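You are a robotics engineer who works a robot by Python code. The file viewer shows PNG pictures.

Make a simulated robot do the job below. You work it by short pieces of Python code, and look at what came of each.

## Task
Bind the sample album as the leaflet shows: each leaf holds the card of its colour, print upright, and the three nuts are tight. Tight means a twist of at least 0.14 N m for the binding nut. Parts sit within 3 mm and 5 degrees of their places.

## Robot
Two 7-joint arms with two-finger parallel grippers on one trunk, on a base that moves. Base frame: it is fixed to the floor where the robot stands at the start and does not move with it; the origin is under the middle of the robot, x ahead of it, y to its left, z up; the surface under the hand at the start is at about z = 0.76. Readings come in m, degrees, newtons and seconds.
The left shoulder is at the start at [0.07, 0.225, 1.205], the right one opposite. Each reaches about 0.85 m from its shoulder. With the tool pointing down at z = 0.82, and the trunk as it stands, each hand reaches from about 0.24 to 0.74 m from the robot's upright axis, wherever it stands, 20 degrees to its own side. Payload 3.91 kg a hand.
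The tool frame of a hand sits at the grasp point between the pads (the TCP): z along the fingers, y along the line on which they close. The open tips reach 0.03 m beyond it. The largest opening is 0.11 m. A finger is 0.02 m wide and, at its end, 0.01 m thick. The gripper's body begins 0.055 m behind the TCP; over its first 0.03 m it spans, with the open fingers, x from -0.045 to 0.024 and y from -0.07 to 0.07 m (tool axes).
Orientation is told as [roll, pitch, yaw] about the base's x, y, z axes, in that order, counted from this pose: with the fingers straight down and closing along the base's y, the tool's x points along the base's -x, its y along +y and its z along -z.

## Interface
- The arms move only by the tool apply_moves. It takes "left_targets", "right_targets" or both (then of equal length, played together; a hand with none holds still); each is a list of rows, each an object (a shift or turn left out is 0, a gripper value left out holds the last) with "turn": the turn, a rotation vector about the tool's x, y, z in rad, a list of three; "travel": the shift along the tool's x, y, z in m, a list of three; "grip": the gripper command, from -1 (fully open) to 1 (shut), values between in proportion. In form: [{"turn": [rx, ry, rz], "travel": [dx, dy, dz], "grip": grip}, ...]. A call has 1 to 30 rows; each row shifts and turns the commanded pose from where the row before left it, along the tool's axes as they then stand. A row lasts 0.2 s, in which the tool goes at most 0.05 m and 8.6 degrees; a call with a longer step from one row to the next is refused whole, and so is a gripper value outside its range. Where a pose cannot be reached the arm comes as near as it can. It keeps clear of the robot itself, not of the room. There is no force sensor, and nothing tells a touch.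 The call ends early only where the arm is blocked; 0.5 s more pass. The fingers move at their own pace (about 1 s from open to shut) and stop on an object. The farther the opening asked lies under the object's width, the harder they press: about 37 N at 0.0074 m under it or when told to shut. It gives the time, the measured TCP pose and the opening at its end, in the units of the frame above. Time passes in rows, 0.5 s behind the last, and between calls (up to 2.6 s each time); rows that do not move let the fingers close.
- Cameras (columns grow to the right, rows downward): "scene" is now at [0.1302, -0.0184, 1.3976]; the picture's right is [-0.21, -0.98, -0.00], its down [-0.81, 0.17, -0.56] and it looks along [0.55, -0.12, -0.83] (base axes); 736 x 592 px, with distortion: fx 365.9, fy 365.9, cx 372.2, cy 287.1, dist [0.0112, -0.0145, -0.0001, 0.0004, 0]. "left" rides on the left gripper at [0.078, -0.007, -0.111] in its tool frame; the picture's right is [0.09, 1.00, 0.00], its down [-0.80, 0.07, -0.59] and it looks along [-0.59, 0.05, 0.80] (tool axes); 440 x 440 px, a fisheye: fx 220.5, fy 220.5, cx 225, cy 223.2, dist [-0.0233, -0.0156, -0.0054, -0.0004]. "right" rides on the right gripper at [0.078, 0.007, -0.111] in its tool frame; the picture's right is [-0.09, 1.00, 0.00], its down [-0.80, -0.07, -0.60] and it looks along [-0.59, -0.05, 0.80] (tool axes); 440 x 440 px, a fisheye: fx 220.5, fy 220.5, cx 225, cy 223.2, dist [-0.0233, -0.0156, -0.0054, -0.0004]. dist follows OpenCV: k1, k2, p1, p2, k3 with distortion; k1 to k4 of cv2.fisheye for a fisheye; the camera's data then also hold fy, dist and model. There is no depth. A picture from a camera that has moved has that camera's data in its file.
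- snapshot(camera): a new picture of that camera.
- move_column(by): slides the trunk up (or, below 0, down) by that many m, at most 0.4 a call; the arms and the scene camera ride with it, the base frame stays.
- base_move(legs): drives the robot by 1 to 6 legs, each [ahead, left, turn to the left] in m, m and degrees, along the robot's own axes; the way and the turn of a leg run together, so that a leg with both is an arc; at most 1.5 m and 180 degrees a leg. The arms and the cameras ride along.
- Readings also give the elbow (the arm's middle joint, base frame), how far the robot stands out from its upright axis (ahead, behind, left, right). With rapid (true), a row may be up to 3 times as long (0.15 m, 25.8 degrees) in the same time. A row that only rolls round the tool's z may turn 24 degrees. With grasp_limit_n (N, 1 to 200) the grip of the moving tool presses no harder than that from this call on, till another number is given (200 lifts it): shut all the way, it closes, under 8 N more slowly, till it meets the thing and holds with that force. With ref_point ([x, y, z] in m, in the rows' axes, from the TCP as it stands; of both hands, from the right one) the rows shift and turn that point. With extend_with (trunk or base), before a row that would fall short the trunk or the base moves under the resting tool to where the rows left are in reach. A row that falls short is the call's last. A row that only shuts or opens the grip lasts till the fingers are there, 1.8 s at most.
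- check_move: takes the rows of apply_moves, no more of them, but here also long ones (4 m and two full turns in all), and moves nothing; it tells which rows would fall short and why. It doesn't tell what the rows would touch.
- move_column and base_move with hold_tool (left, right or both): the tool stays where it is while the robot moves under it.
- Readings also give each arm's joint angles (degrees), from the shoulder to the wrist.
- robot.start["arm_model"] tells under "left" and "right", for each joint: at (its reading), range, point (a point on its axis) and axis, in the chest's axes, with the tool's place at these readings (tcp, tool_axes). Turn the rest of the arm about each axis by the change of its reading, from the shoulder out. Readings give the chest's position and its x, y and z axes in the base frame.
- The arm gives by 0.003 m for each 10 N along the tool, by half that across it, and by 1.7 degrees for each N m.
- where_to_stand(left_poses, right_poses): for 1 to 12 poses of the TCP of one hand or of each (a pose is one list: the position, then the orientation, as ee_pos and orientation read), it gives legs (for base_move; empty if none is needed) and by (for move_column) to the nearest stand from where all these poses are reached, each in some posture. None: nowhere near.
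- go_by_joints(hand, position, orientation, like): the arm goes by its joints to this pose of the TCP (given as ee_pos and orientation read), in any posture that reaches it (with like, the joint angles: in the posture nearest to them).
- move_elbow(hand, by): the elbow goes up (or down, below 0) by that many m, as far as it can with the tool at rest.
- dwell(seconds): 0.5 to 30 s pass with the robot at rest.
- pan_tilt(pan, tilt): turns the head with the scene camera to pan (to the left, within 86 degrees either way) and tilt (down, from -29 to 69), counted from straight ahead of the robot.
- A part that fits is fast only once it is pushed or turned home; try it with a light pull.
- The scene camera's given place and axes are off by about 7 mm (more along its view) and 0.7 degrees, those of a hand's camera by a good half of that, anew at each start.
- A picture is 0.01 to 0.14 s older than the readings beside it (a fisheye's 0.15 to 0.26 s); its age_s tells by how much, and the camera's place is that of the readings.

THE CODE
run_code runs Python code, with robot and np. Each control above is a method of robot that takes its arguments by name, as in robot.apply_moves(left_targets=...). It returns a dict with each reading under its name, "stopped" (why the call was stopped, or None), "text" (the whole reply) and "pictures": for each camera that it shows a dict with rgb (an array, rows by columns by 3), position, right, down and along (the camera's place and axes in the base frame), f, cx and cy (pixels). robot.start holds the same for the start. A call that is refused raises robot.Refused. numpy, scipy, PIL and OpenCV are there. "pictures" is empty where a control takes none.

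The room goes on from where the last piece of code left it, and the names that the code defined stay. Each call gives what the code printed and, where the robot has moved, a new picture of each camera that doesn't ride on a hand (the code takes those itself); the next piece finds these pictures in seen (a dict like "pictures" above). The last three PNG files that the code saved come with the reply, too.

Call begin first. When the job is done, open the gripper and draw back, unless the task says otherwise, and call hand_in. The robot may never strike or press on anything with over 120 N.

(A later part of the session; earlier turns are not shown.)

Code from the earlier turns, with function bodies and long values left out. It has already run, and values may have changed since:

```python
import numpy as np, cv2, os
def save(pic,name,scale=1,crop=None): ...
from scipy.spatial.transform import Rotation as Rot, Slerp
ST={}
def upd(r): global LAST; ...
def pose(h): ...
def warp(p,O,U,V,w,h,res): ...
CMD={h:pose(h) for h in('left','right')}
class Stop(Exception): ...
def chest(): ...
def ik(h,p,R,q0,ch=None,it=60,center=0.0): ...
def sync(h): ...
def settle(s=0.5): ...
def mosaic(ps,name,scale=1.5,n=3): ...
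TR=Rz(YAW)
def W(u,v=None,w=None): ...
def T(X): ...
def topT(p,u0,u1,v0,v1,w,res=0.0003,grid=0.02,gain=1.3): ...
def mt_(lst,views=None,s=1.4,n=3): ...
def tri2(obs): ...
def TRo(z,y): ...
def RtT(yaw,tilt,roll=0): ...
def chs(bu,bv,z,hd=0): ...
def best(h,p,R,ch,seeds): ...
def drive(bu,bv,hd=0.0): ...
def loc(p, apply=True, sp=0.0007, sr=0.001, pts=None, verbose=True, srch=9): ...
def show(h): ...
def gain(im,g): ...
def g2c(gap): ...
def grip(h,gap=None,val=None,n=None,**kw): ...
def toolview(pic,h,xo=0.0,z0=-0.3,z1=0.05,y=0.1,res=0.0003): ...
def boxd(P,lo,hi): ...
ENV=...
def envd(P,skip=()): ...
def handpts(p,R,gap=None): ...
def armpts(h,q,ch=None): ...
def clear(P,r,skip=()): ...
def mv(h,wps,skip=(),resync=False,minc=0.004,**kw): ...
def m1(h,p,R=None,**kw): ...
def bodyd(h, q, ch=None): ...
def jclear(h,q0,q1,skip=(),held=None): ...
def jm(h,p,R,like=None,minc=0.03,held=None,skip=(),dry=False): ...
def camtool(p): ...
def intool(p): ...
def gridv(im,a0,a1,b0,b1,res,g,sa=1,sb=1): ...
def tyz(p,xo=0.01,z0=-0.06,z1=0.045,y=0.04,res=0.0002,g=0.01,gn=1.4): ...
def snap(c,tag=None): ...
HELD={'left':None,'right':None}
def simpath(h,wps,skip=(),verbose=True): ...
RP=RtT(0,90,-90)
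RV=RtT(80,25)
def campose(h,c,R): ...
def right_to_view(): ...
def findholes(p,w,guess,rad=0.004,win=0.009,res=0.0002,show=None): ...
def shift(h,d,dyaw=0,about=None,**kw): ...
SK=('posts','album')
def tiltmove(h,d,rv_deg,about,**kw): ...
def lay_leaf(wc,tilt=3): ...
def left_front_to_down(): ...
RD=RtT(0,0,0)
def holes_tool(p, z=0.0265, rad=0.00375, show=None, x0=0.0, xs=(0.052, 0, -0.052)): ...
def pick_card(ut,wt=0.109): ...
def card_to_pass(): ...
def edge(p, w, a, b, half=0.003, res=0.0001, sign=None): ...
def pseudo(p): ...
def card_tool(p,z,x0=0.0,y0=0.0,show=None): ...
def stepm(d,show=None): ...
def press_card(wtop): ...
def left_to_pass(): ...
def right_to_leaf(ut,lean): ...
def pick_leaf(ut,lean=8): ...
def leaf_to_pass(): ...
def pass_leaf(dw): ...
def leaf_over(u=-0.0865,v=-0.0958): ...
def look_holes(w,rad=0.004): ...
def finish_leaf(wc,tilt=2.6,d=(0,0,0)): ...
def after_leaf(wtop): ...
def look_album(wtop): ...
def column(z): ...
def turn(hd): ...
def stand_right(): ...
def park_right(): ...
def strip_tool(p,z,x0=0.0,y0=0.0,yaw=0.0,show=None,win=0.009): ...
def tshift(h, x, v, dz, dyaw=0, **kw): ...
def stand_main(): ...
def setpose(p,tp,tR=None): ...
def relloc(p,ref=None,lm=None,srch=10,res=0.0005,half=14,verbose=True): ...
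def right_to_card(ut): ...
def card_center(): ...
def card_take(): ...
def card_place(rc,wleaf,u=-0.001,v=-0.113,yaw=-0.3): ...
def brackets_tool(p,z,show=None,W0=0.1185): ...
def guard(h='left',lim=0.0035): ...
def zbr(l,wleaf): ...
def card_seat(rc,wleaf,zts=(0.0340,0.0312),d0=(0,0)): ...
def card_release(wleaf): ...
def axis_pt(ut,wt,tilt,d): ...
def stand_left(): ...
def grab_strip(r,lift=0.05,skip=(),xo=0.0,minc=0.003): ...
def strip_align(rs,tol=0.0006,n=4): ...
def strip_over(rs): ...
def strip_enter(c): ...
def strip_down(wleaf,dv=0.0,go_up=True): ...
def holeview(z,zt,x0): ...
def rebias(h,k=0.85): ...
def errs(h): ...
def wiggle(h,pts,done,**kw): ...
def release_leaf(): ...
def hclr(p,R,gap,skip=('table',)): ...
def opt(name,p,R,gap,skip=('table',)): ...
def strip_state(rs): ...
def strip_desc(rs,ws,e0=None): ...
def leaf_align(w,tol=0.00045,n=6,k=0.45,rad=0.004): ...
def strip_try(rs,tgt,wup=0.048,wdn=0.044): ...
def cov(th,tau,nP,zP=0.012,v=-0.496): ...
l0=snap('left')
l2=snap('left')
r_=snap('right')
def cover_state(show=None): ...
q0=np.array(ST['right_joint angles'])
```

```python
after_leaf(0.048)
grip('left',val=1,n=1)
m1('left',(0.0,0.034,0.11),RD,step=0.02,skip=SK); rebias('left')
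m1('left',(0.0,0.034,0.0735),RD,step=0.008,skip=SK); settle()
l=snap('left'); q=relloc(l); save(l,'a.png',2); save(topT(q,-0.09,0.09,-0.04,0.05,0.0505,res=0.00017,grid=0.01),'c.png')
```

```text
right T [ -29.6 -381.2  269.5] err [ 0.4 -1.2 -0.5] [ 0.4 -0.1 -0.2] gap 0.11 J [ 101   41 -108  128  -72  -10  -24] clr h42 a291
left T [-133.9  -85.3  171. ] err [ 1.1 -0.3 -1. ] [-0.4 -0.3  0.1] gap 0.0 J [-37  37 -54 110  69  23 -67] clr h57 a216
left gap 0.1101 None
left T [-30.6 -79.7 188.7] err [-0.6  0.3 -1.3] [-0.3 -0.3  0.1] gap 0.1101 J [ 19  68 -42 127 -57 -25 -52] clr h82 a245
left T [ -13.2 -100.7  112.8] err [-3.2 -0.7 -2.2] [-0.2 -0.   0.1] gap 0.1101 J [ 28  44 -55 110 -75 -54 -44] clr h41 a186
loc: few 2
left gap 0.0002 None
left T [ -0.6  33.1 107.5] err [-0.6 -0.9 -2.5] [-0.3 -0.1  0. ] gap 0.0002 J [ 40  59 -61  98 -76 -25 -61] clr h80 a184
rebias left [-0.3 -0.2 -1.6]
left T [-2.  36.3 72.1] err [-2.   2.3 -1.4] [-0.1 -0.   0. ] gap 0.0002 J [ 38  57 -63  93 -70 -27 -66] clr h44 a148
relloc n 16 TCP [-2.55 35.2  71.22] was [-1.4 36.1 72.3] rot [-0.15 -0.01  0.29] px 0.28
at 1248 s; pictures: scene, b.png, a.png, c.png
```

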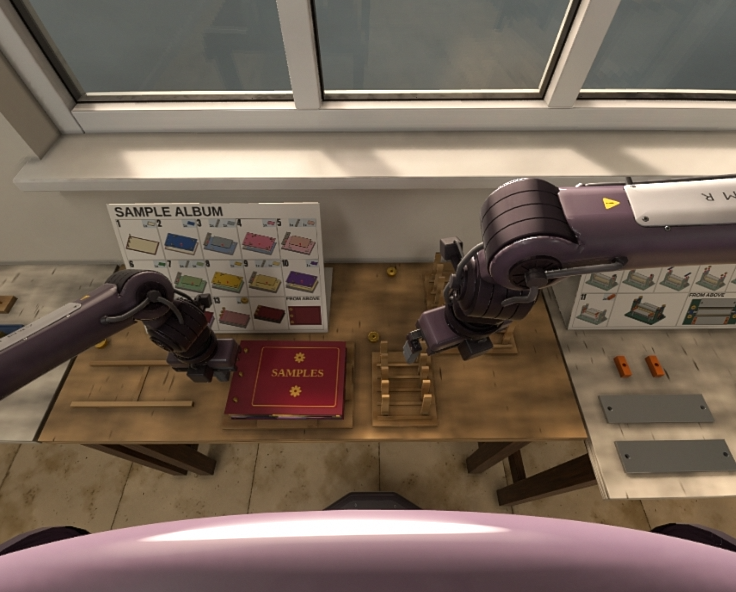

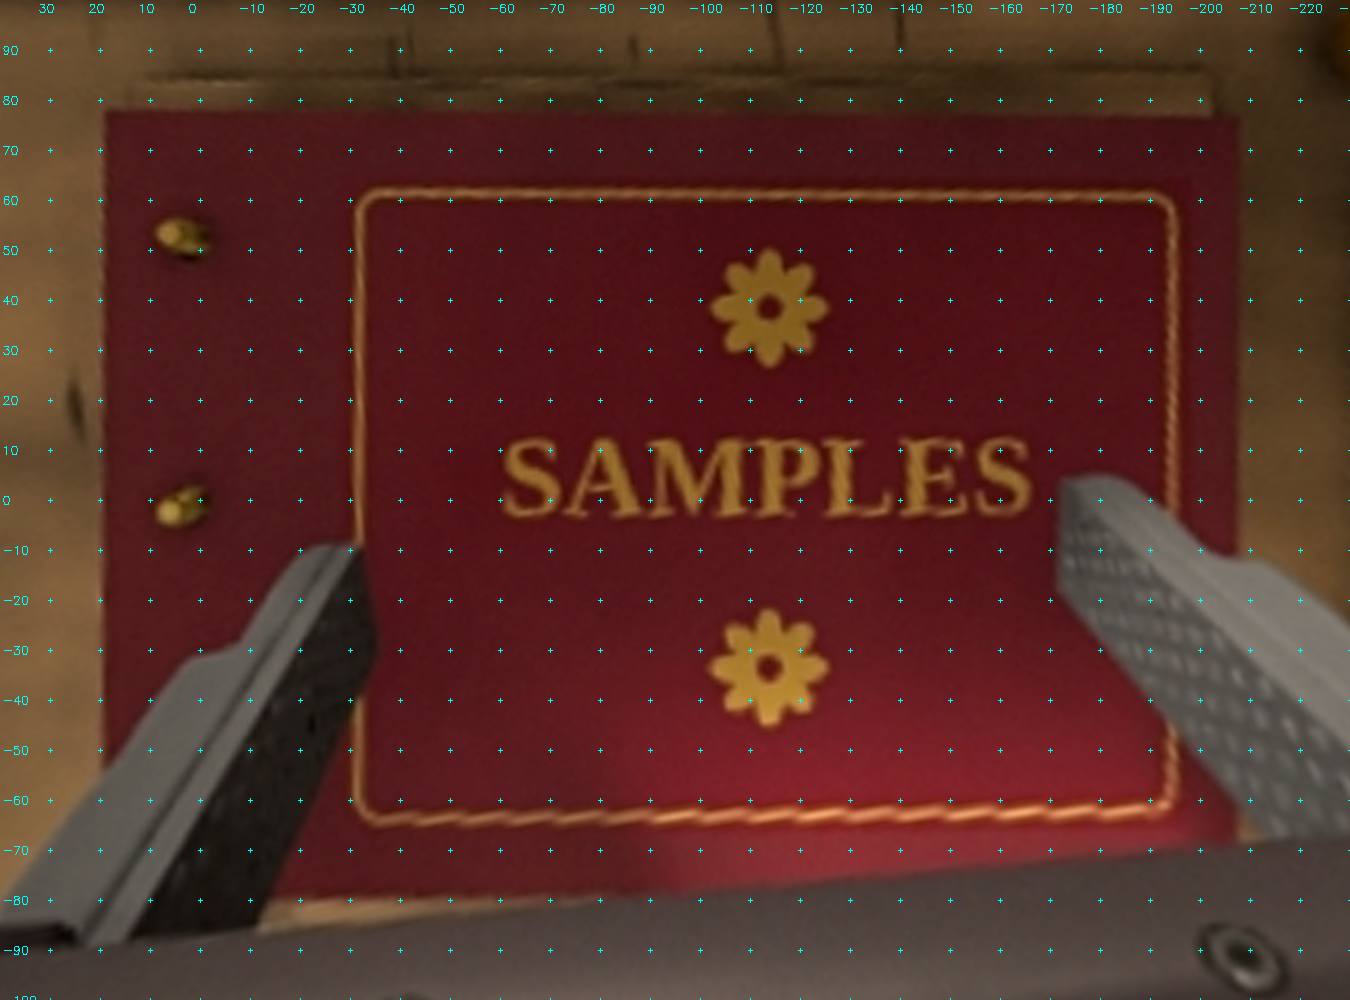

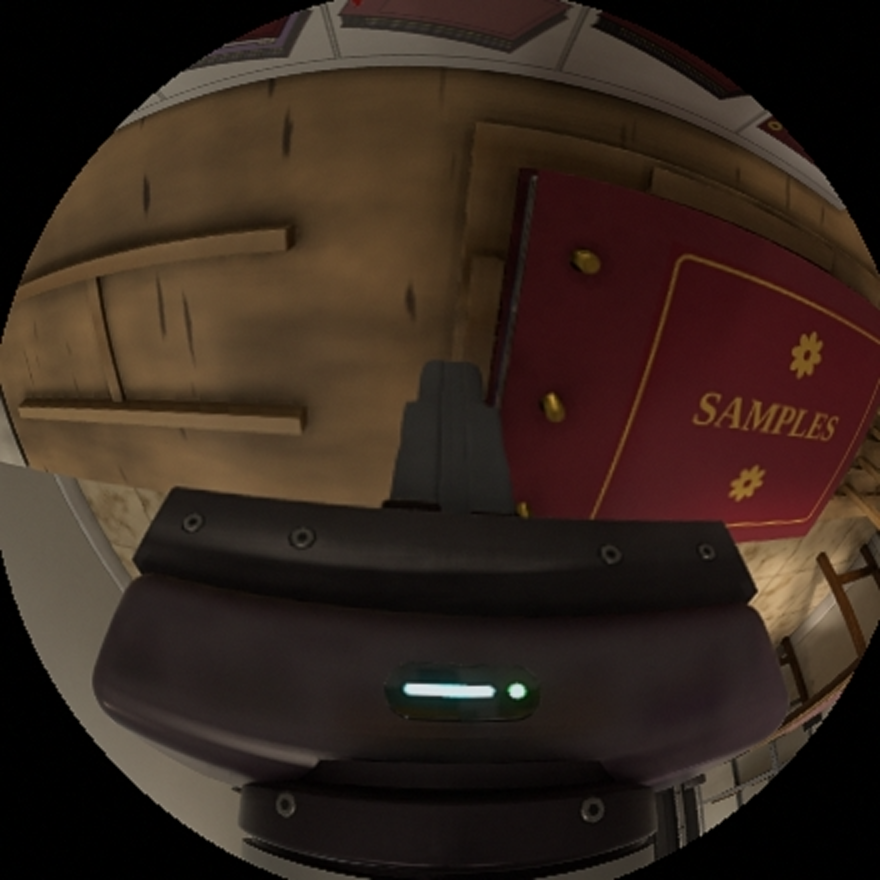

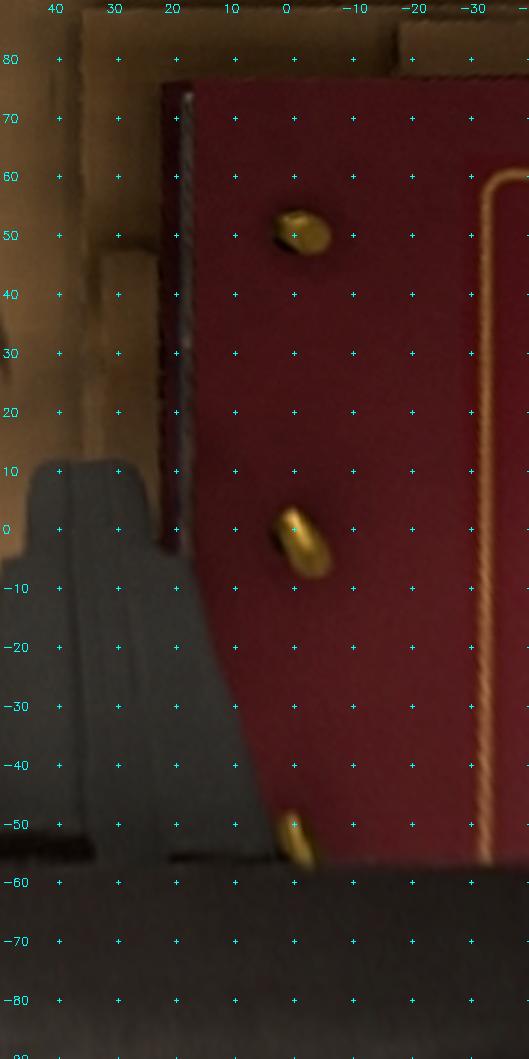

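```python
def line_v(q,w,v0,u0,u1,half=0.005):
    im=warp(q,W(u0,v0-half,w),TR[:,1],TR[:,0],2*half,u1-u0,0.0001).astype(float); pr=im[...,1].mean(0); pr-=np.median(pr); pr=np.clip(pr-0.4*pr.max(),0,None)
    return v0-half+0.0001*(pr*np.arange(len(pr))).sum()/pr.sum()
def cov2():
    settle(); l=snap('left'); q=relloc(l,verbose=False); cp=T(q['position'])
    out=[]
    for u0,u1 in((0.035,0.05),(-0.04,-0.02)):
        out.append(line_v(q,0.0505,-0.032,u0,u1))
    e=edge(q,0.0505,(0.04,0.0166),(0.068,0.0166),0.0018)
    print('  TCP',np.round(T(q['tp'])*1e3,1),'gold line %.2f %.2f edge %.2f'%(out[0]*1e3,out[1]*1e3,e[1]*1e3)); return q,out,e[1]
q,g0,e0=cov2()
shift('left',(0.002,-0.0055,0.0015),step=0.002,skip=SK)
for i in range(8):
    q,g,e=cov2()
    if g[0]>g0[0]+0.0005 or g[0]<g0[0]-0.0012: break
    shift('left',(0,-0.0006,0),step=0.001,skip=SK); guard('left',0.0045)
save(topT(q,-0.09,0.09,-0.04,0.05,0.0505,res=0.00017,grid=0.01),'c.png')
```

```text
TCP [-2.4 35.3 71.5] gold line -32.57 -32.44 edge 17.38
left T [ 1.7 29.2 75.3] err [-0.3  0.7  0.3] [-0.1 -0.   0.2] gap 0.0002 J [ 38  56 -63  93 -71 -27 -65] clr h45 a149
  TCP [ 0.6 29.3 73.6] gold line -32.54 -32.53 edge 18.02
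left T [ 1.6 28.8 75.3] err [-0.4  0.9  0.3] [-0.2 -0.1  0.2] gap 0.0002 J [ 38  56 -63  93 -71 -27 -65] clr h45 a149
  TCP [ 0.6 28.9 73.6] gold line -32.51 -32.46 edge 17.99
left T [ 0.1 28.8 74.5] err [-1.9  1.5 -0.5] [-0.2 -0.1  0.2] gap 0.0002 J [ 38  56 -63  93 -71 -27 -65] clr h45 a149
  TCP [ 0.6 28.4 73.7] gold line -32.41 -32.30 edge 17.98
left T [ 1.8 28.3 74.9] err [-0.2  1.6 -0.1] [-0.1 -0.1  0.2] gap 0.0002 J [ 38  56 -63  93 -71 -27 -65] clr h45 a149
  TCP [ 0.8 27.9 73.9] gold line -32.47 -32.36 edge 17.89
left T [ 1.8 28.5 74.2] err [-0.2  2.4 -0.8] [-0.2 -0.1  0.2] gap 0.0002 J [ 38  56 -63  93 -71 -27 -64] clr h45 a149
  TCP [ 0.6 27.3 74.1] gold line -32.47 -32.30 edge 17.76
left T [ 3.1 27.4 74. ] err [ 1.1  1.9 -1. ] [-0.1 -0.1  0.1] gap 0.0002 J [ 38  56 -63  93 -71 -27 -65] clr h45 a149
  TCP [ 0.7 26.9 73.2] gold line -32.46 -32.32 edge 17.60
left T [ 1.3 25.4 74.9] err [-0.7  0.5 -0.1] [-0.1 -0.1  0.1] gap 0.0002 J [ 38  56 -63  93 -71 -27 -64] clr h45 a149
  TCP [-0.1 26.  74.3] gold line -32.04 -32.14 edge 17.48
at 1257 s; pictures: scene, c.png
```

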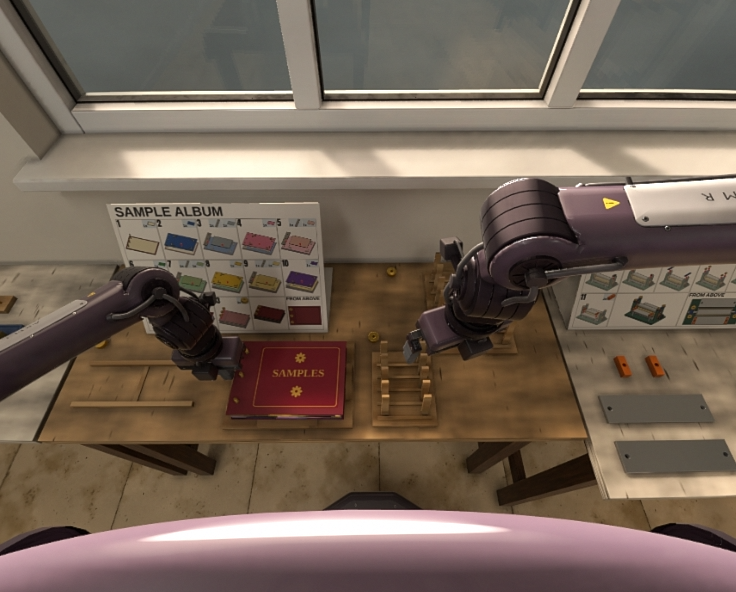

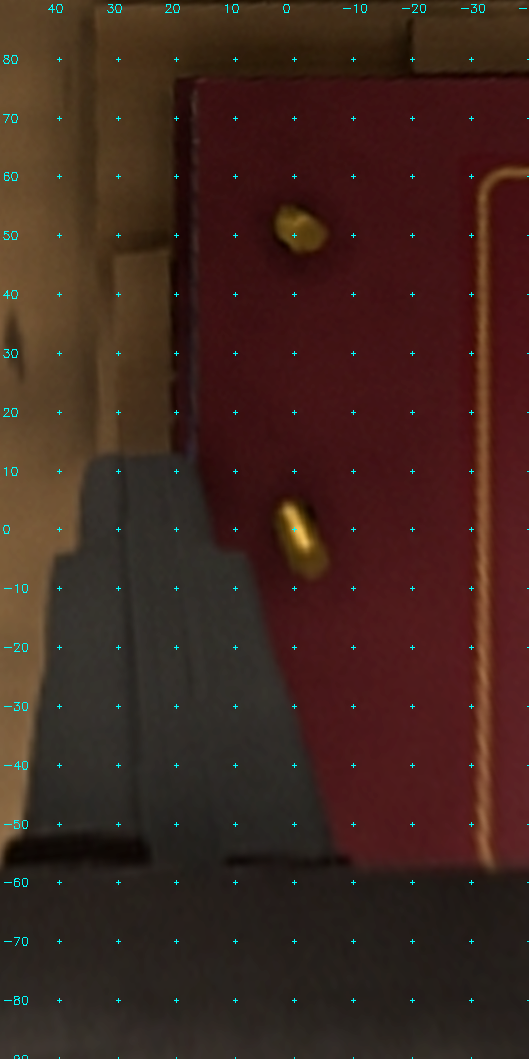

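```python
shift('left',(0,0.006,0),step=0.003,skip=SK); grip('left',0.11,n=1) if False else None
m1('left',(0.0,0.03,0.115),RD,step=0.015,skip=SK); grip('left',0.11,n=2)
m1('left',(0.02,0.0,0.12),RtT(0,10,0),step=0.015,skip=SK); settle()
l=snap('left'); q=relloc(l); cp=T(q['position']); print(cp)
w=0.046
for v in (0.010,-0.02):
    f_=edge(q,w,(0.078,v+0.005),(0.078,v-0.005),0.004); n_=edge(q,w,(-0.078,v+0.005),(-0.078,v-0.005),0.005); print(v,f_*1e3,n_*1e3,(f_[0]-n_[0])*1e3)
save(l,'a.png',2); save(topT(q,-0.095,0.09,-0.06,0.04,w,res=0.00017,grid=0.01,gain=1.8),'c.png')
```

```text
left T [ 0.6 31.7 75.3] err [-1.4  0.8  0.3] [-0.3 -0.1  0.1] gap 0.0002 J [ 38  56 -63  93 -71 -27 -65] clr h45 a150
left T [  0.6  30.2 115.9] err [0.6 0.2 0.9] [-0.2 -0.1  0.2] gap 0.0002 J [ 44  60 -66  99 -76 -24 -59] clr h58 a189
left gap 0.1101 None
left T [ 19.   -0.7 118.7] err [-1.  -0.7 -1.3] [ 0.2  0.2 -0.1] gap 0.1101 J [ 42  60 -66 105 -67 -32 -58] clr h87 a189
relloc n 15 TCP [ 17.55  -0.35 118.38] was [ 18.4   0.3 119.4] rot [ 0.1  -9.82 -0.21] px 0.52
[0.0742 0.0049 0.2383]
0.01 [76.8246 10.    ] [-80.9305  10.    ] 157.75511815860892
-0.02 [ 76.5876 -20.    ] [-80.8151 -20.    ] 157.40271652537507
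at 1262 s; pictures: scene, a.png, c.png
```

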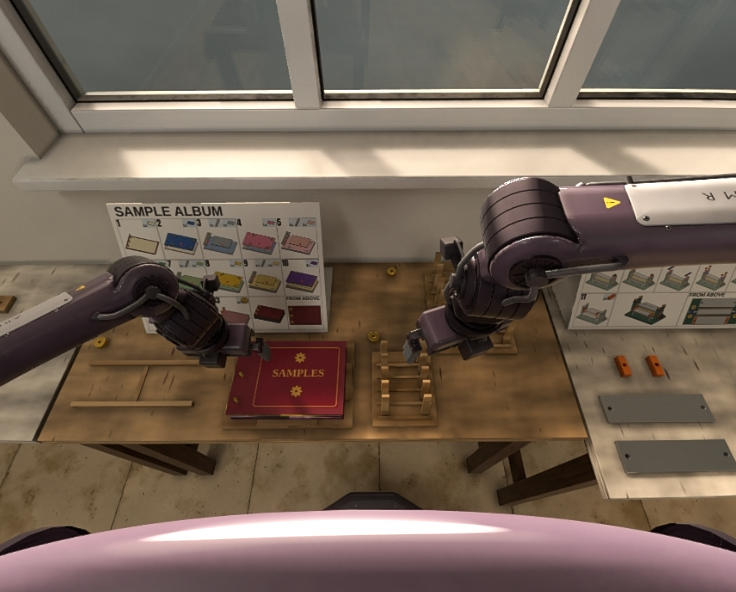

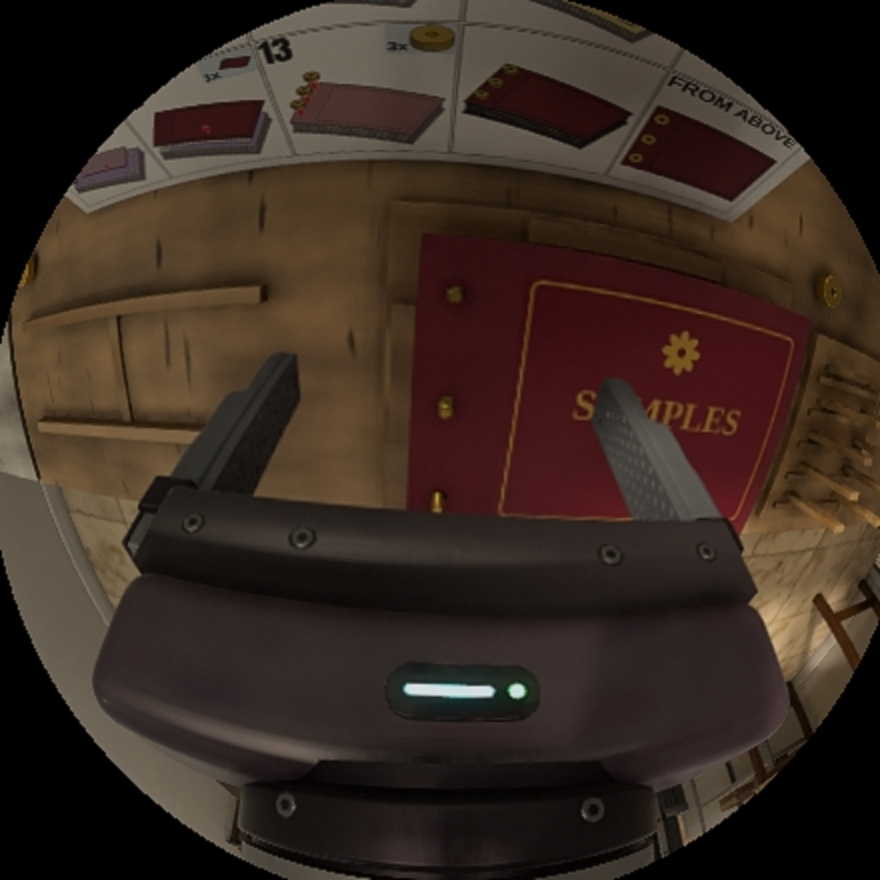

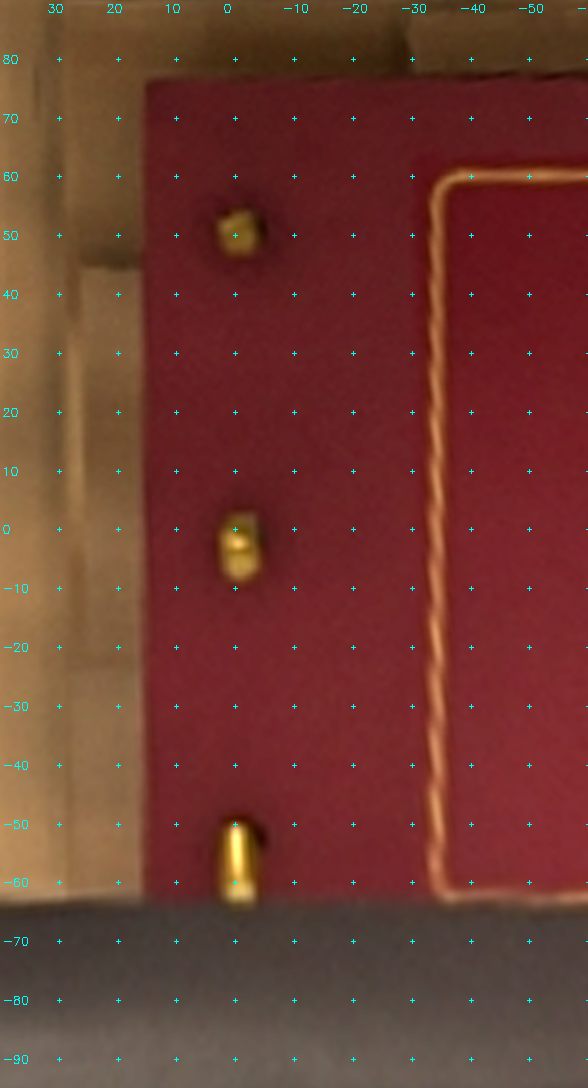

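```python
ENV['album']=([-0.093,-0.222,0],[0.093,0.035,0.047]); ENV['cards']=([-0.075,-0.405,0],[0.07,-0.256,0.075])
park_right()
q0=np.array(ST['left_joint angles']); ch=chest()
for hd in (0,-30,-60,-90):
    opt('nut1 hd%d'%hd,(0.107,-0.269,0.031),RtT(hd,0,0),0.04)
print(robot.start['arm_model']['left'] if False else [ (j['range']) for j in robot.start['arm_model']['left']['joints']] if 'joints' in robot.start['arm_model']['left'] else robot.start['arm_model']['left'])
```

```text
right T [ -40.5 -560.4  338.7] err [-0.5 -0.4 -1.3] [ 0.5  0.1 -0.1] gap 0.11 J [ 100   94 -102  116  -68   40  -51] clr h172 a316
nut1 hd0 {'cards': 11, 'album': 14} ik 0.0000 mg 18 [ 53  -5 -69  32 -66 -37 -69] arm 91 leaflet
nut1 hd-30 {'cards': 11, 'album': 26} ik 0.0000 mg 18 [ 55  -5 -76  31 -66 -31 -95] arm 93 cards
nut1 hd-60 {'cards': 3, 'album': 39, 'leaflet': 38} ik 0.0000 mg 17 [  59   -6  -88   32  -66  -20 -118] arm 93 cards
nut1 hd-90 {'cards': 3, 'album': 37} ik 0.0000 mg 16 [  64   -7 -105   34  -63   -5 -137] arm 93 cards
{'at': array([ 123.09,   10.51, -109.01,   80.71,  -83.69,   33.81,  156.59]), 'range': array([[ -66.,  170.],
       [ -23.,  147.],
       [-147.,  147.],
       [   2.,  144.],
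       [ -84.,   84.],
       [-115.,  115.],
       [-172.,  172.]]), 'point': array([[0.0651, 0.157 , 0.0002],
       [0.0651, 0.227 , 0.0001],
       [0.139 , 0.2435, 0.0487],
       [0.318 , 0.2634, 0.1585],
       [0.4618, 0.0169, 0.1451],
       [0.5006, 0.0333, 0.083 ],
       [0.501 , 0.0332, 0.028 ]]), 'axis': array([[ 0.    , -1.    ,  0.0017],
       [-0.5493,  0.0014,  0.8356],
       [-0.8216, -0.1832, -0.5398],
       [ 0.4697,  0.3189, -0.8232],
       [-0.7587, -0.331 , -0.5611],
       [-0.397 ,  0.9178, -0.0046],
       [-0.007 ,  0.002 ,  1.    ]]), 'slides': array([0., 0., 0., 0., 0., 0., 0.]), 'tcp': array([ 0.5019,  0.033 , -0.107 ]), 'tool_axes': array([[-1.    ,  0.0004, -0.007 ],
       [ 0.0004,  1.    , -0.002 ],
       [ 0.007 , -0.002 , -1.    ]]), 'Rt': array([[-1.    ,  0.0004,  0.007 ],
       [ 0.0004,  1.    , -0.002 ],
       [-0.007 , -0.002 , -1.    ]])}
at 1264 s; pictures: scene
```

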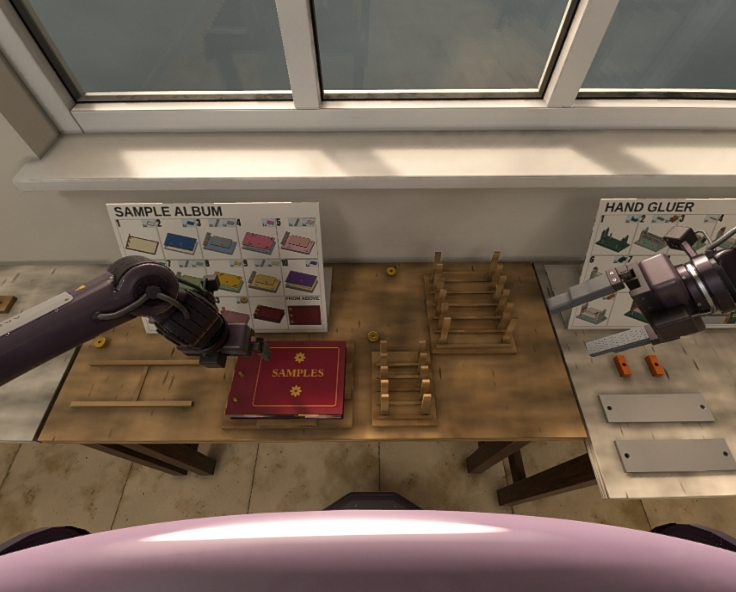

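```python
ENV['cards']=([-0.075,-0.405,0],[0.067,-0.256,0.079])
grip('left',0.042,n=1)
mv('left',[(W(0.02,-0.15,0.16),RtT(0,5,0)),(W(0.095,-0.262,0.14),RD),(W(0.107,-0.269,0.065),RD)],step=0.02,minc=0.012); rebias('left')
l=snap('left'); q=pseudo(l); save(l,'a.png',2); print(T(l['tp']))
save(np.hstack([topT(q,-0.025,0.025,-0.025,0.025,0.1-z,res=0.0001,grid=0.005,gain=2) for z in (0.065,0.055)]),'b.png')
lN0=l
```

```text
left gap 0.0417 None
left T [ 106.7 -269.7   65. ] err [-0.3 -0.7 -0. ] [0.1 0.  0. ] gap 0.0417 J [  70   -1 -106   49  -65   -6  -39] clr h17 a113
rebias left [-0.5 -0.2  0.4]
[ 0.1065 -0.2692  0.0654]
at 1271 s; pictures: scene, a.png, b.png
```

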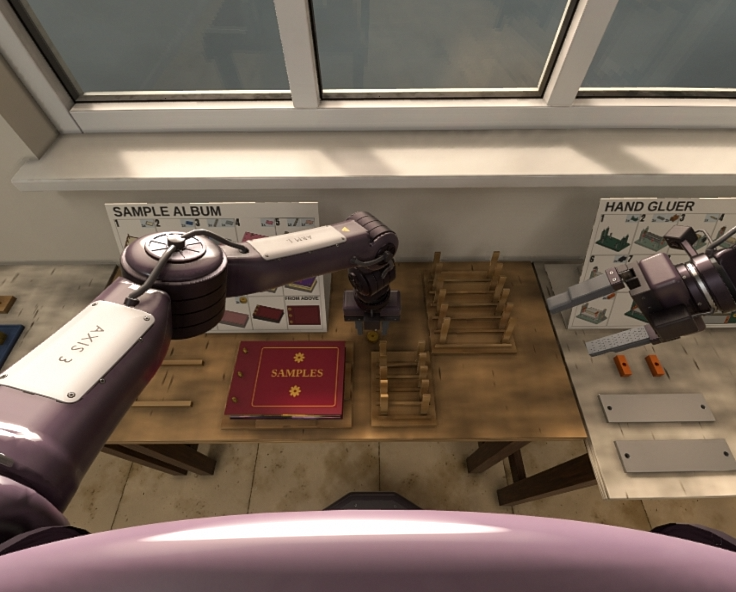

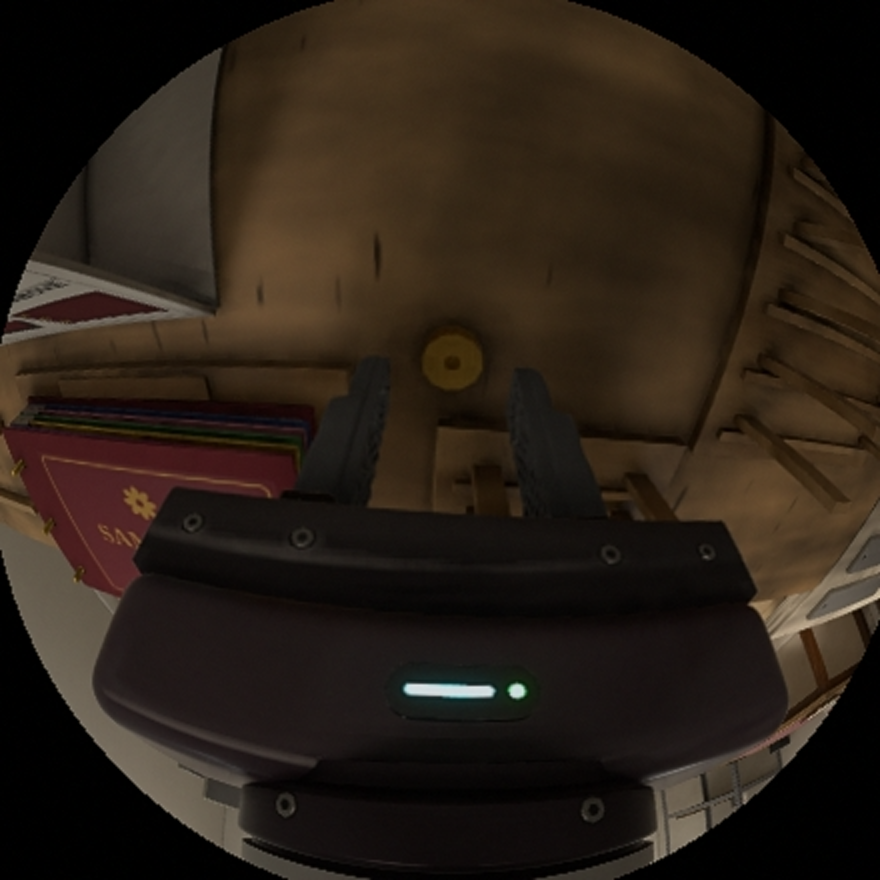

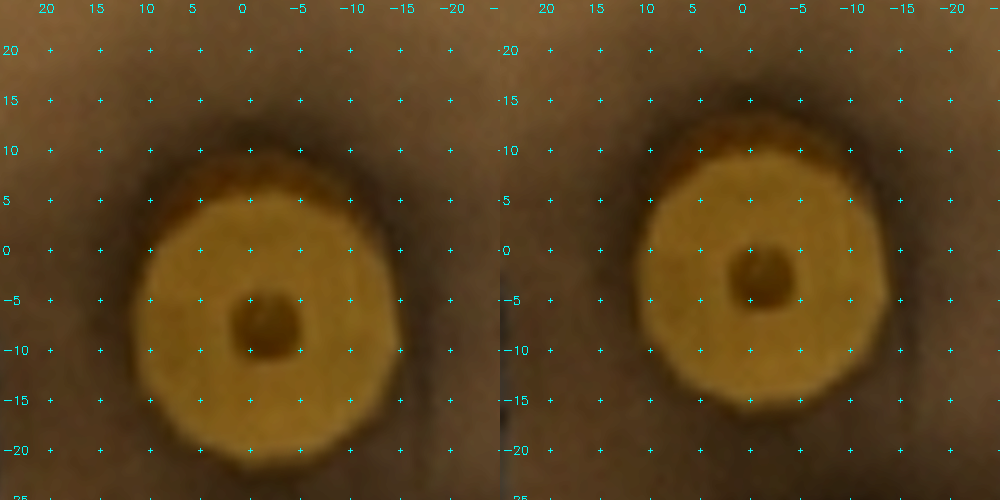

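```python
NH=0.010
def nut_tool(p,z,x0=0.0,y0=0.0,show=None):
    q=pseudo(p); w=0.1-z
    h=findholes(q,w,[(x0,y0)],rad=0.0032,win=0.0085)[0]
    pts=[]
    for a in np.radians(np.arange(0,360,15)):
        d=np.array([np.cos(a),np.sin(a)]); t=np.array([-d[1],d[0]])
        pts.append(np.linalg.norm(edge(q,w,h+d*0.0127-t*0.001,h+d*0.0127+t*0.001,0.002)-h))
    pts=np.array(pts)
    print('nut in tool: x %.2f v %.2f (z %.1f) radii'%(h[0]*1e3,h[1]*1e3,z*1e3),np.round(pts[[0,3,6,9,12,15,18,21]]*1e3,1))
    if show:
        im=topT(q,-0.025,0.025,-0.025,0.025,w,res=0.0001,grid=0.005,gain=2); c=(int((0.025-h[1])/0.0001),int((0.025-h[0])/0.0001))
        cv2.circle(im,c,32,(0,255,255),1); cv2.circle(im,c,127,(0,255,255),1); save(im,show)
    return h
h_=nut_tool(lN0,0.0553,-0.0028,-0.001)
tshift('left',h_[0],h_[1],0.027,step=0.008,skip=('table',),minc=0.004); settle(); guard()
l=snap('left'); h_=nut_tool(l,T(l['tp'])[2]-NH,show='b.png')
tshift('left',h_[0]*0.8,h_[1]*0.8,T(l['tp'])[2]-0.0313,step=0.003,skip=('table',),minc=0.003); settle(); guard()
l=snap('left'); h_=nut_tool(l,T(l['tp'])[2]-NH,show='c.png'); print(T(l['tp']))
```

```text
nut in tool: x -3.14 v -1.10 (z 55.3) radii [12.9 12.6 12.2 12.4 12.4 12.5 12.5 12.9]
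left T [ 102.8 -268.1   38.1] err [-0.7  2.1 -0.2] [0.  0.1 0.1] gap 0.0417 J [  67   -3 -107   44  -62   -5  -41] clr h13 a98
nut in tool: x 0.21 v -0.85 (z 28.5) radii [13.3 12.5 12.5 12.4 12.9 12.8 12.8 13.2]
left T [ 102.9 -270.8   30.2] err [-0.8  0.1 -0.9] [0.  0.1 0.1] gap 0.0417 J [  66   -4 -108   41  -62   -4  -42] clr h7 a92
nut in tool: x -0.90 v 0.80 (z 21.3) radii [12.9 12.2 12.2 12.4 13.  12.9 12.8 12.6]
[ 0.1038 -0.2702  0.0313]
at 1274 s; pictures: scene, b.png, c.png
```

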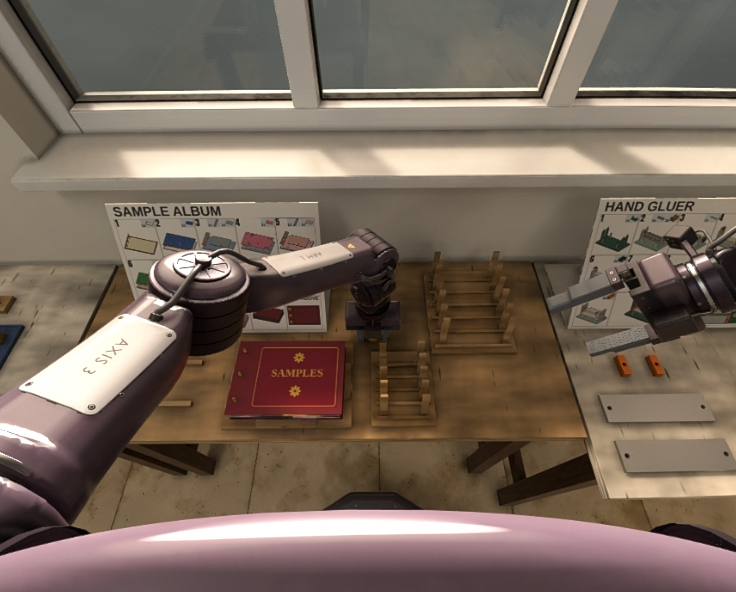

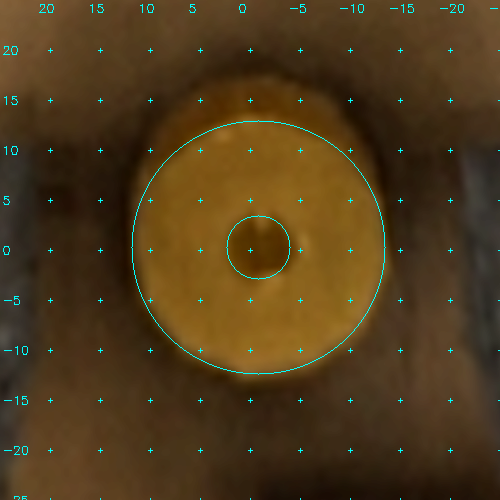

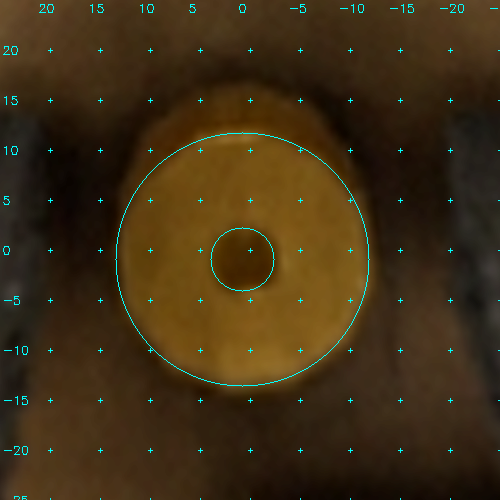

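```python
tshift('left',-0.0005,0.0004,0,step=0.002,skip=('table',),minc=0.003); settle()
l=snap('left'); zn=T(l['tp'])[2]-NH; h_=nut_tool(l,0.021)
grip('left',val=1,n=4,grasp_limit_n=20)
l=snap('left'); h_=nut_tool(l,0.021)
shift('left',(0,0,0.05),step=0.01,skip=('table',),minc=0.003); settle()
l=snap('left'); h_=nut_tool(l,0.021,show='b.png'); save(l,'a.png',4,(160,130,290,260))
```

```text
left T [ 103.1 -268.6   32.1] err [-0.1  1.9  1. ] [0.  0.1 0.1] gap 0.0417 J [  66   -4 -108   42  -62   -5  -42] clr h7 a91
nut in tool: x -0.28 v -0.32 (z 21.0) radii [12.5 12.2 12.4 12.6 12.8 12.9 12.8 12.4]
left gap 0.0238 None
nut in tool: x -0.08 v -0.37 (z 21.0) radii [13.4 12.9 12.5 12.6 12.5 12.2 12.  14.2]
left T [ 103.3 -269.6   81.2] err [0.1 0.9 0.1] [-0.1 -0.2 -0. ] gap 0.0238 J [  71    1 -104   54  -67   -7  -37] clr h23 a122
nut in tool: x 0.23 v -0.09 (z 21.0) radii [11.7 12.8 12.3 12.5 13.  12.5 12.6 12.7]
at 1279 s; pictures: scene, b.png, a.png
```

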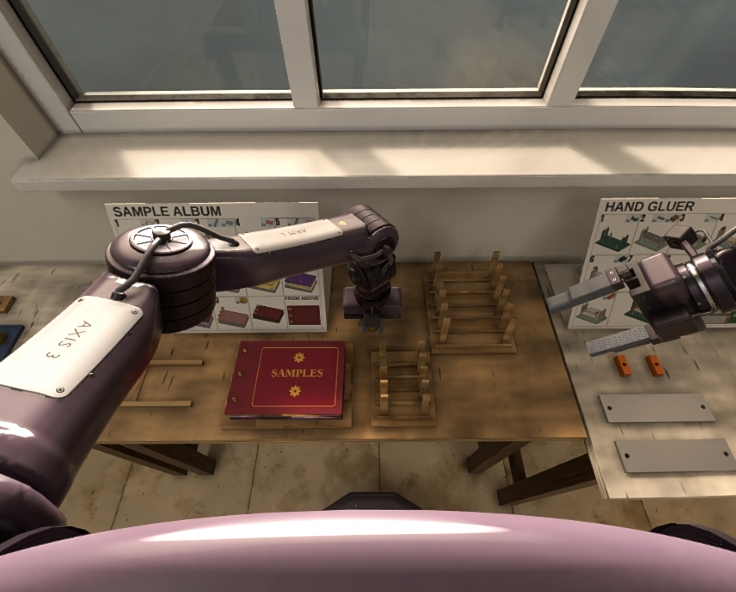

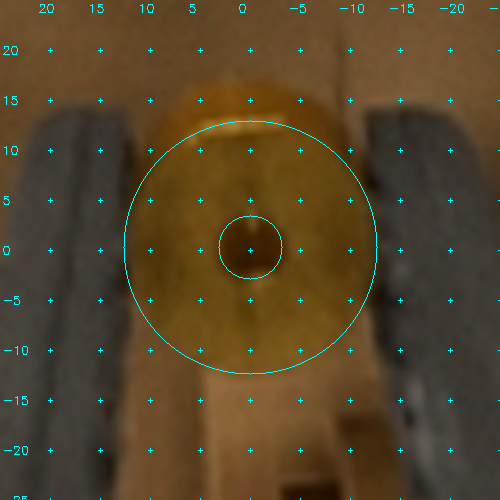

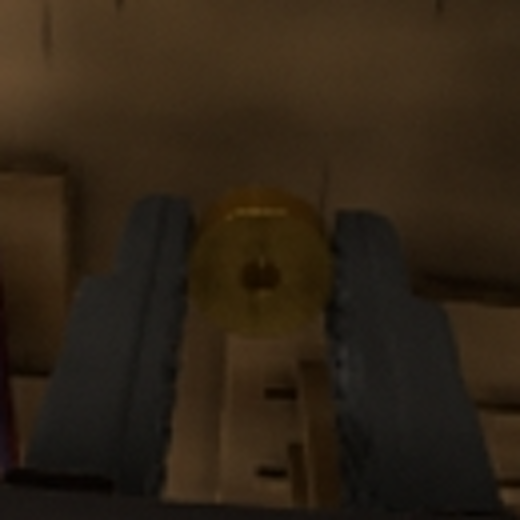

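```python
zb=0.0312   # nut underside in the tool frame
hn=np.array([0.0001,-0.0001])
HELD['left']=np.array([(x,y,zb) for x in(-.013,.013) for y in(-.013,.013)])
def post_tips(q,w=0.060):
    out=[]
    for pu in (0.052,0,-0.052):
        out.append(topT(q,pu-0.008,pu+0.008,-0.008,0.008,w,res=0.00005,grid=0.004,gain=2))
    return np.hstack(out)
def nut_state(pu,verbose=True):
    settle(); l=snap('left'); q=relloc(l,verbose=False)
    c=T(q['tp']+q['tR']@np.array([hn[0],-hn[1],zb]))-[pu,0,0]; e=(T(q['tp'])-T(CMD['left'][0]))*1e3
    tl=np.degrees(q['tR'][:,2]@TR)[:2]
    if verbose: print('  nut underside',np.round(c*1e3,2),'vis err',np.round(e,1),'tilt',np.round(tl,2),'J7 %.0f'%ST['left_joint angles'][6])
    return c,e,q
mv('left',[(W(0.09,-0.262,0.14),RD),(W(0.0,-0.12,0.15),RD),(W(0.0,0.0,0.135),RD)],step=0.025,minc=0.012); rebias('left')
m1('left',(0,0,0.125),RD,step=0.005,skip=SK)
c,e,q=nut_state(0); save(post_tips(q),'b.png'); save(q,'a.png',3,(130,60,320,280))
```

```text
left T [ -0.1   1.  134.5] err [-0.1  1.  -0.5] [ 0.   0.1 -0.2] gap 0.0238 J [  77   58 -106  104  -65  -13  -46] clr h17 a207
rebias left [-0.2  0.5 -0.1]
left T [ -0.3   0.4 124.9] err [-0.3  0.4 -0.1] [ 0.   0.  -0.2] gap 0.0238 J [  76   57 -107  103  -64  -13  -46] clr h94 a198
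  nut underside [-1.24  0.23 92.29] vis err [-1.3  0.4 -1.5] tilt [-0.09 -0.08] J7 -46
at 1285 s; pictures: scene, b.png, a.png
```

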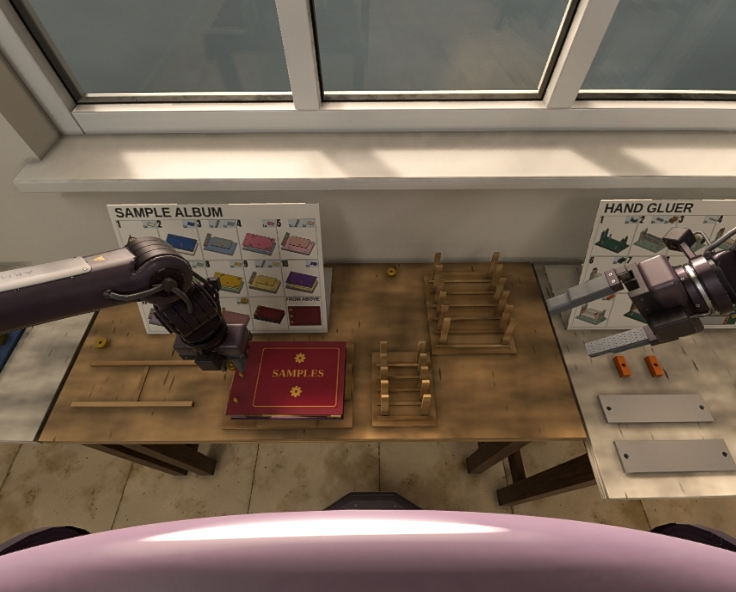

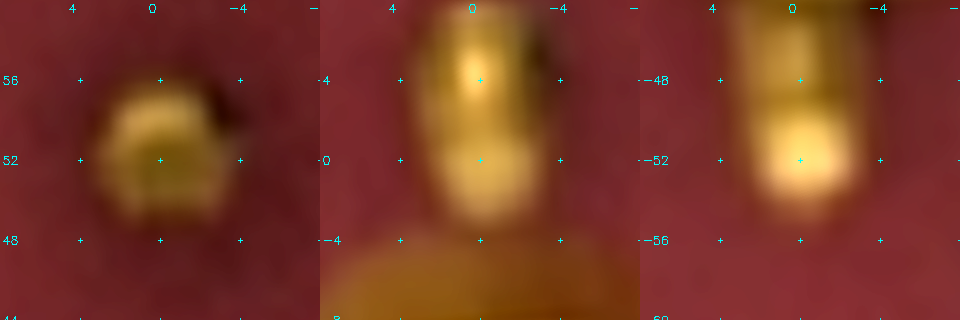

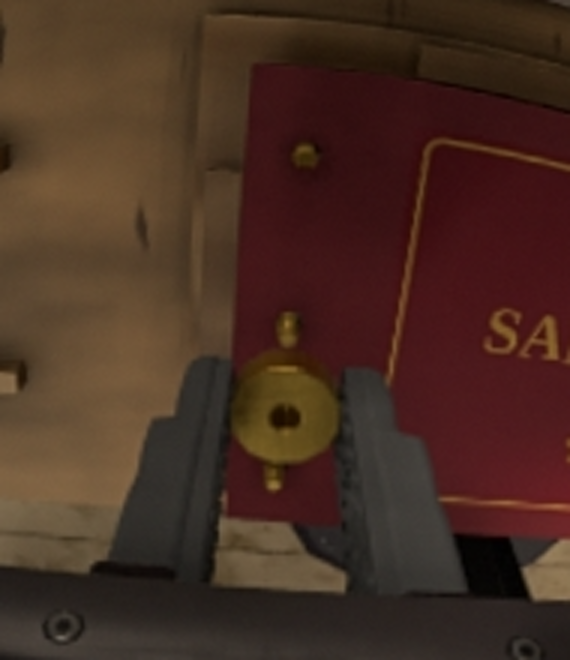

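```python
TG=np.array([-0.0003,-0.0002])
def nut_align(pu,w=0.0617,tol=0.0004,n=6):
    for i in range(n):
        c,e,q=nut_state(pu); d=TG-c[:2]
        if np.linalg.norm(d)<tol and abs(c[2]-w)<0.001: break
        if np.linalg.norm(d)>0.005: raise Stop('off')
        shift('left',(d[0]*0.55,d[1]*0.55,(w-c[2])*0.7),step=0.002,skip=SK,minc=-1); guard('left',0.0045)
    return c,e,q
shift('left',(0.0007,-0.0003,0.063-c[2]),step=0.006,skip=SK,minc=-1)
c,e,q=nut_align(0); e_free=e.copy()
for i in range(3):
    d=TG-c[:2]; shift('left',(d[0]*0.4,d[1]*0.4,-0.0013),step=0.001,skip=SK,minc=-1); guard('left',0.0045)
    c,e,q=nut_state(0)
    if e[2]-e_free[2]>1.2: break
save(q,'a.png',4,(160,130,290,260)); print(nut_tool(snap('left'),0.021,show='b.png'))
```

```text
left T [ 1.4 -0.3 94.9] err [ 0.7  0.  -0.8] [ 0.   0.1 -0.2] gap 0.0238 J [  73   55 -108   99  -60  -14  -48] clr h65 a168
  nut underside [-0.76  0.2  63.56] vis err [-1.5  0.7 -0.9] tilt [-0.07 -0.17] J7 -48
left T [ 1.9  0.9 93.4] err [ 0.9  1.4 -1. ] [ 0.   0.  -0.2] gap 0.0238 J [  73   55 -108   99  -60  -14  -48] clr h63 a167
  nut underside [-0.6   0.35 61.8 ] vis err [-1.6  1.1 -1.4] tilt [-0.09 -0.15] J7 -48
left T [ 0.9  0.6 92.5] err [-0.3  1.4 -1.8] [ 0.   0.1 -0.2] gap 0.0238 J [  73   54 -108   99  -60  -14  -48] clr h63 a166
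  nut underside [-0.66 -0.08 61.12] vis err [-1.8  0.9 -2. ] tilt [-0.12 -0.14] J7 -48
left T [ 0.4 -0.1 93.1] err [-0.9  0.8  0.1] [ 0.   0.  -0.2] gap 0.0238 J [  73   54 -108   99  -60  -14  -48] clr h62 a165
  nut underside [-0.73  0.17 60.09] vis err [-2.   1.2 -1.7] tilt [-0.09 -0.13] J7 -48
left T [ 0.4 -0.2 90.8] err [-1.1  0.8 -0.9] [ 0.   0.1 -0.2] gap 0.0238 J [  72   54 -108   98  -59  -14  -48] clr h61 a165
  nut underside [-0.35 -0.78 59.49] vis err [-1.8  0.4 -1. ] tilt [-0.07 -0.18] J7 -48
left T [ 0.2  0.1 90.8] err [-1.2  0.9  0.4] [-0.1  0.  -0.2] gap 0.0238 J [  72   54 -108   98  -59  -14  -49] clr h59 a164
  nut underside [-0.2  -0.25 59.05] vis err [-1.7  0.7 -0.2] tilt [-0.08 -0.16] J7 -49
nut in tool: x 0.40 v -0.01 (z 21.0) radii [12.9 12.4 12.1 12.5 12.8 12.8 12.3 12.3]
[ 0.0004 -0.    ]
at 1292 s; pictures: scene, a.png, b.png
```

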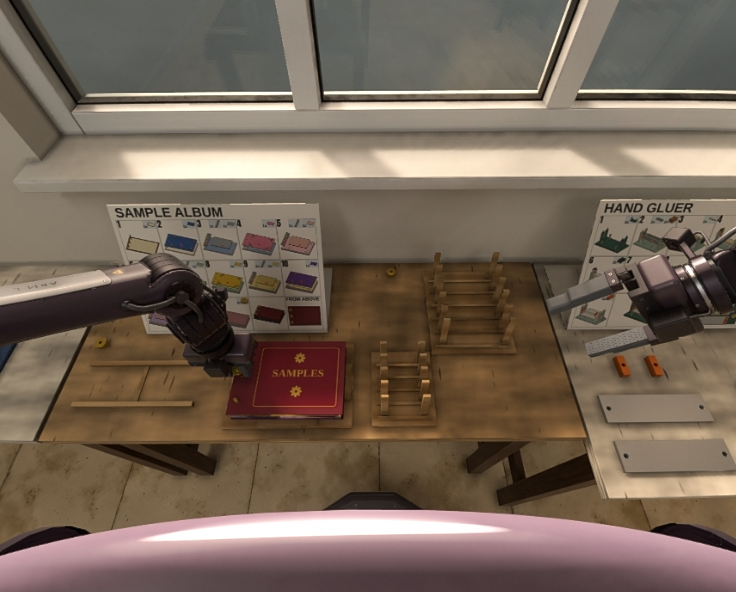

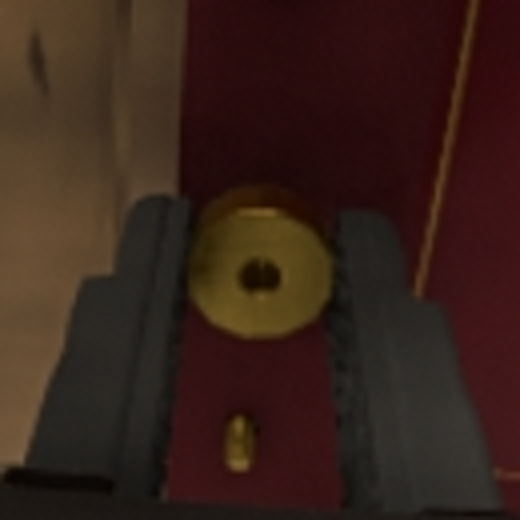

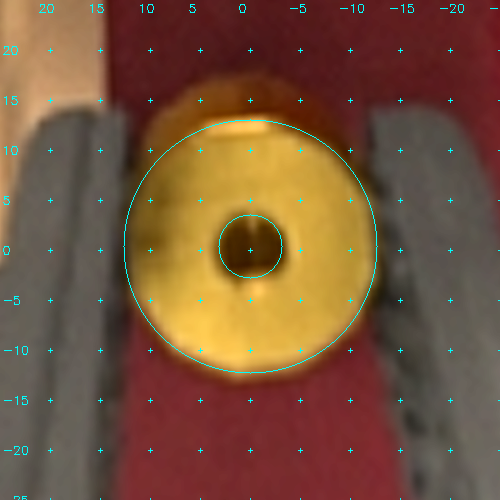

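```python
def J7(): return ST['left_joint angles'][6]
def twist(deg,dz=0.0,dstep=8.0,log=True,**kw):
    # deg>0: clockwise seen from above; dz>0: down
    n=max(1,int(np.ceil(abs(deg)/dstep-1e-6))); row={'turn':[0,0,float(np.radians(deg/n))]}
    if dz: row['travel']=[0,0,float(dz/n)]
    for i in range(0,n,30):
        r=upd(robot.apply_moves(left_targets=[dict(row) for _ in range(min(30,n-i))],**kw))
        if r['stopped'] or 'out of reach' in r['text'] or 'blocked' in r['text']:
            print('STOPPED',r['stopped'],r['text']); sync('left'); raise Stop('twist')
    p,R=CMD['left']; CMD['left']=(p+R[:,2]*dz,R@Rot.from_rotvec([0,0,np.radians(deg)]).as_matrix())
    e,rv=errs('left')
    if log: print('  twist %4.0f J %s w %.1f cmd %.1f err'%(deg,np.round(ST['left_joint angles'],1),T(pose('left')[0])[2]*1e3,T(CMD['left'][0])[2]*1e3),np.round(e,1),'rot',np.round(rv,2),'gap',ST['left_finger_gap'])
    return e,rv
for i in range(2):
    twist(48,0.0002); guard('left',0.0045)
try: c,e,q=nut_state(0)
except Exception as ex: print('relloc fail',ex)
l=snap('left'); save(l,'a.png',2); print(nut_tool(l,0.021,show='b.png'))
```

```text
twist   48 J [  76.6   53.2 -113.4   98.7  -56.9  -12.8  -94.8] w 90.8 cmd 90.2 err [-1.   0.4  0.6] rot [-0.14  0.01  0.12] gap 0.0238
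  twist   48 J [  83.1   51.2 -122.3   99.6  -53.   -10.3 -140.2] w 91.2 cmd 90.0 err [-0.5  1.7  1.2] rot [-0.12 -0.19 -0.28] gap 0.0238
  nut underside [ 1.77  0.3  57.27] vis err [ 0.3  1.3 -1.6] tilt [ 0.14 -0.17] J7 -140
nut in tool: x 0.29 v -0.15 (z 21.0) radii [12.4 12.5 12.3 11.7 13.2 12.7 12.4 12.6]
[ 0.0003 -0.0001]
at 1296 s; pictures: scene, a.png, b.png
```

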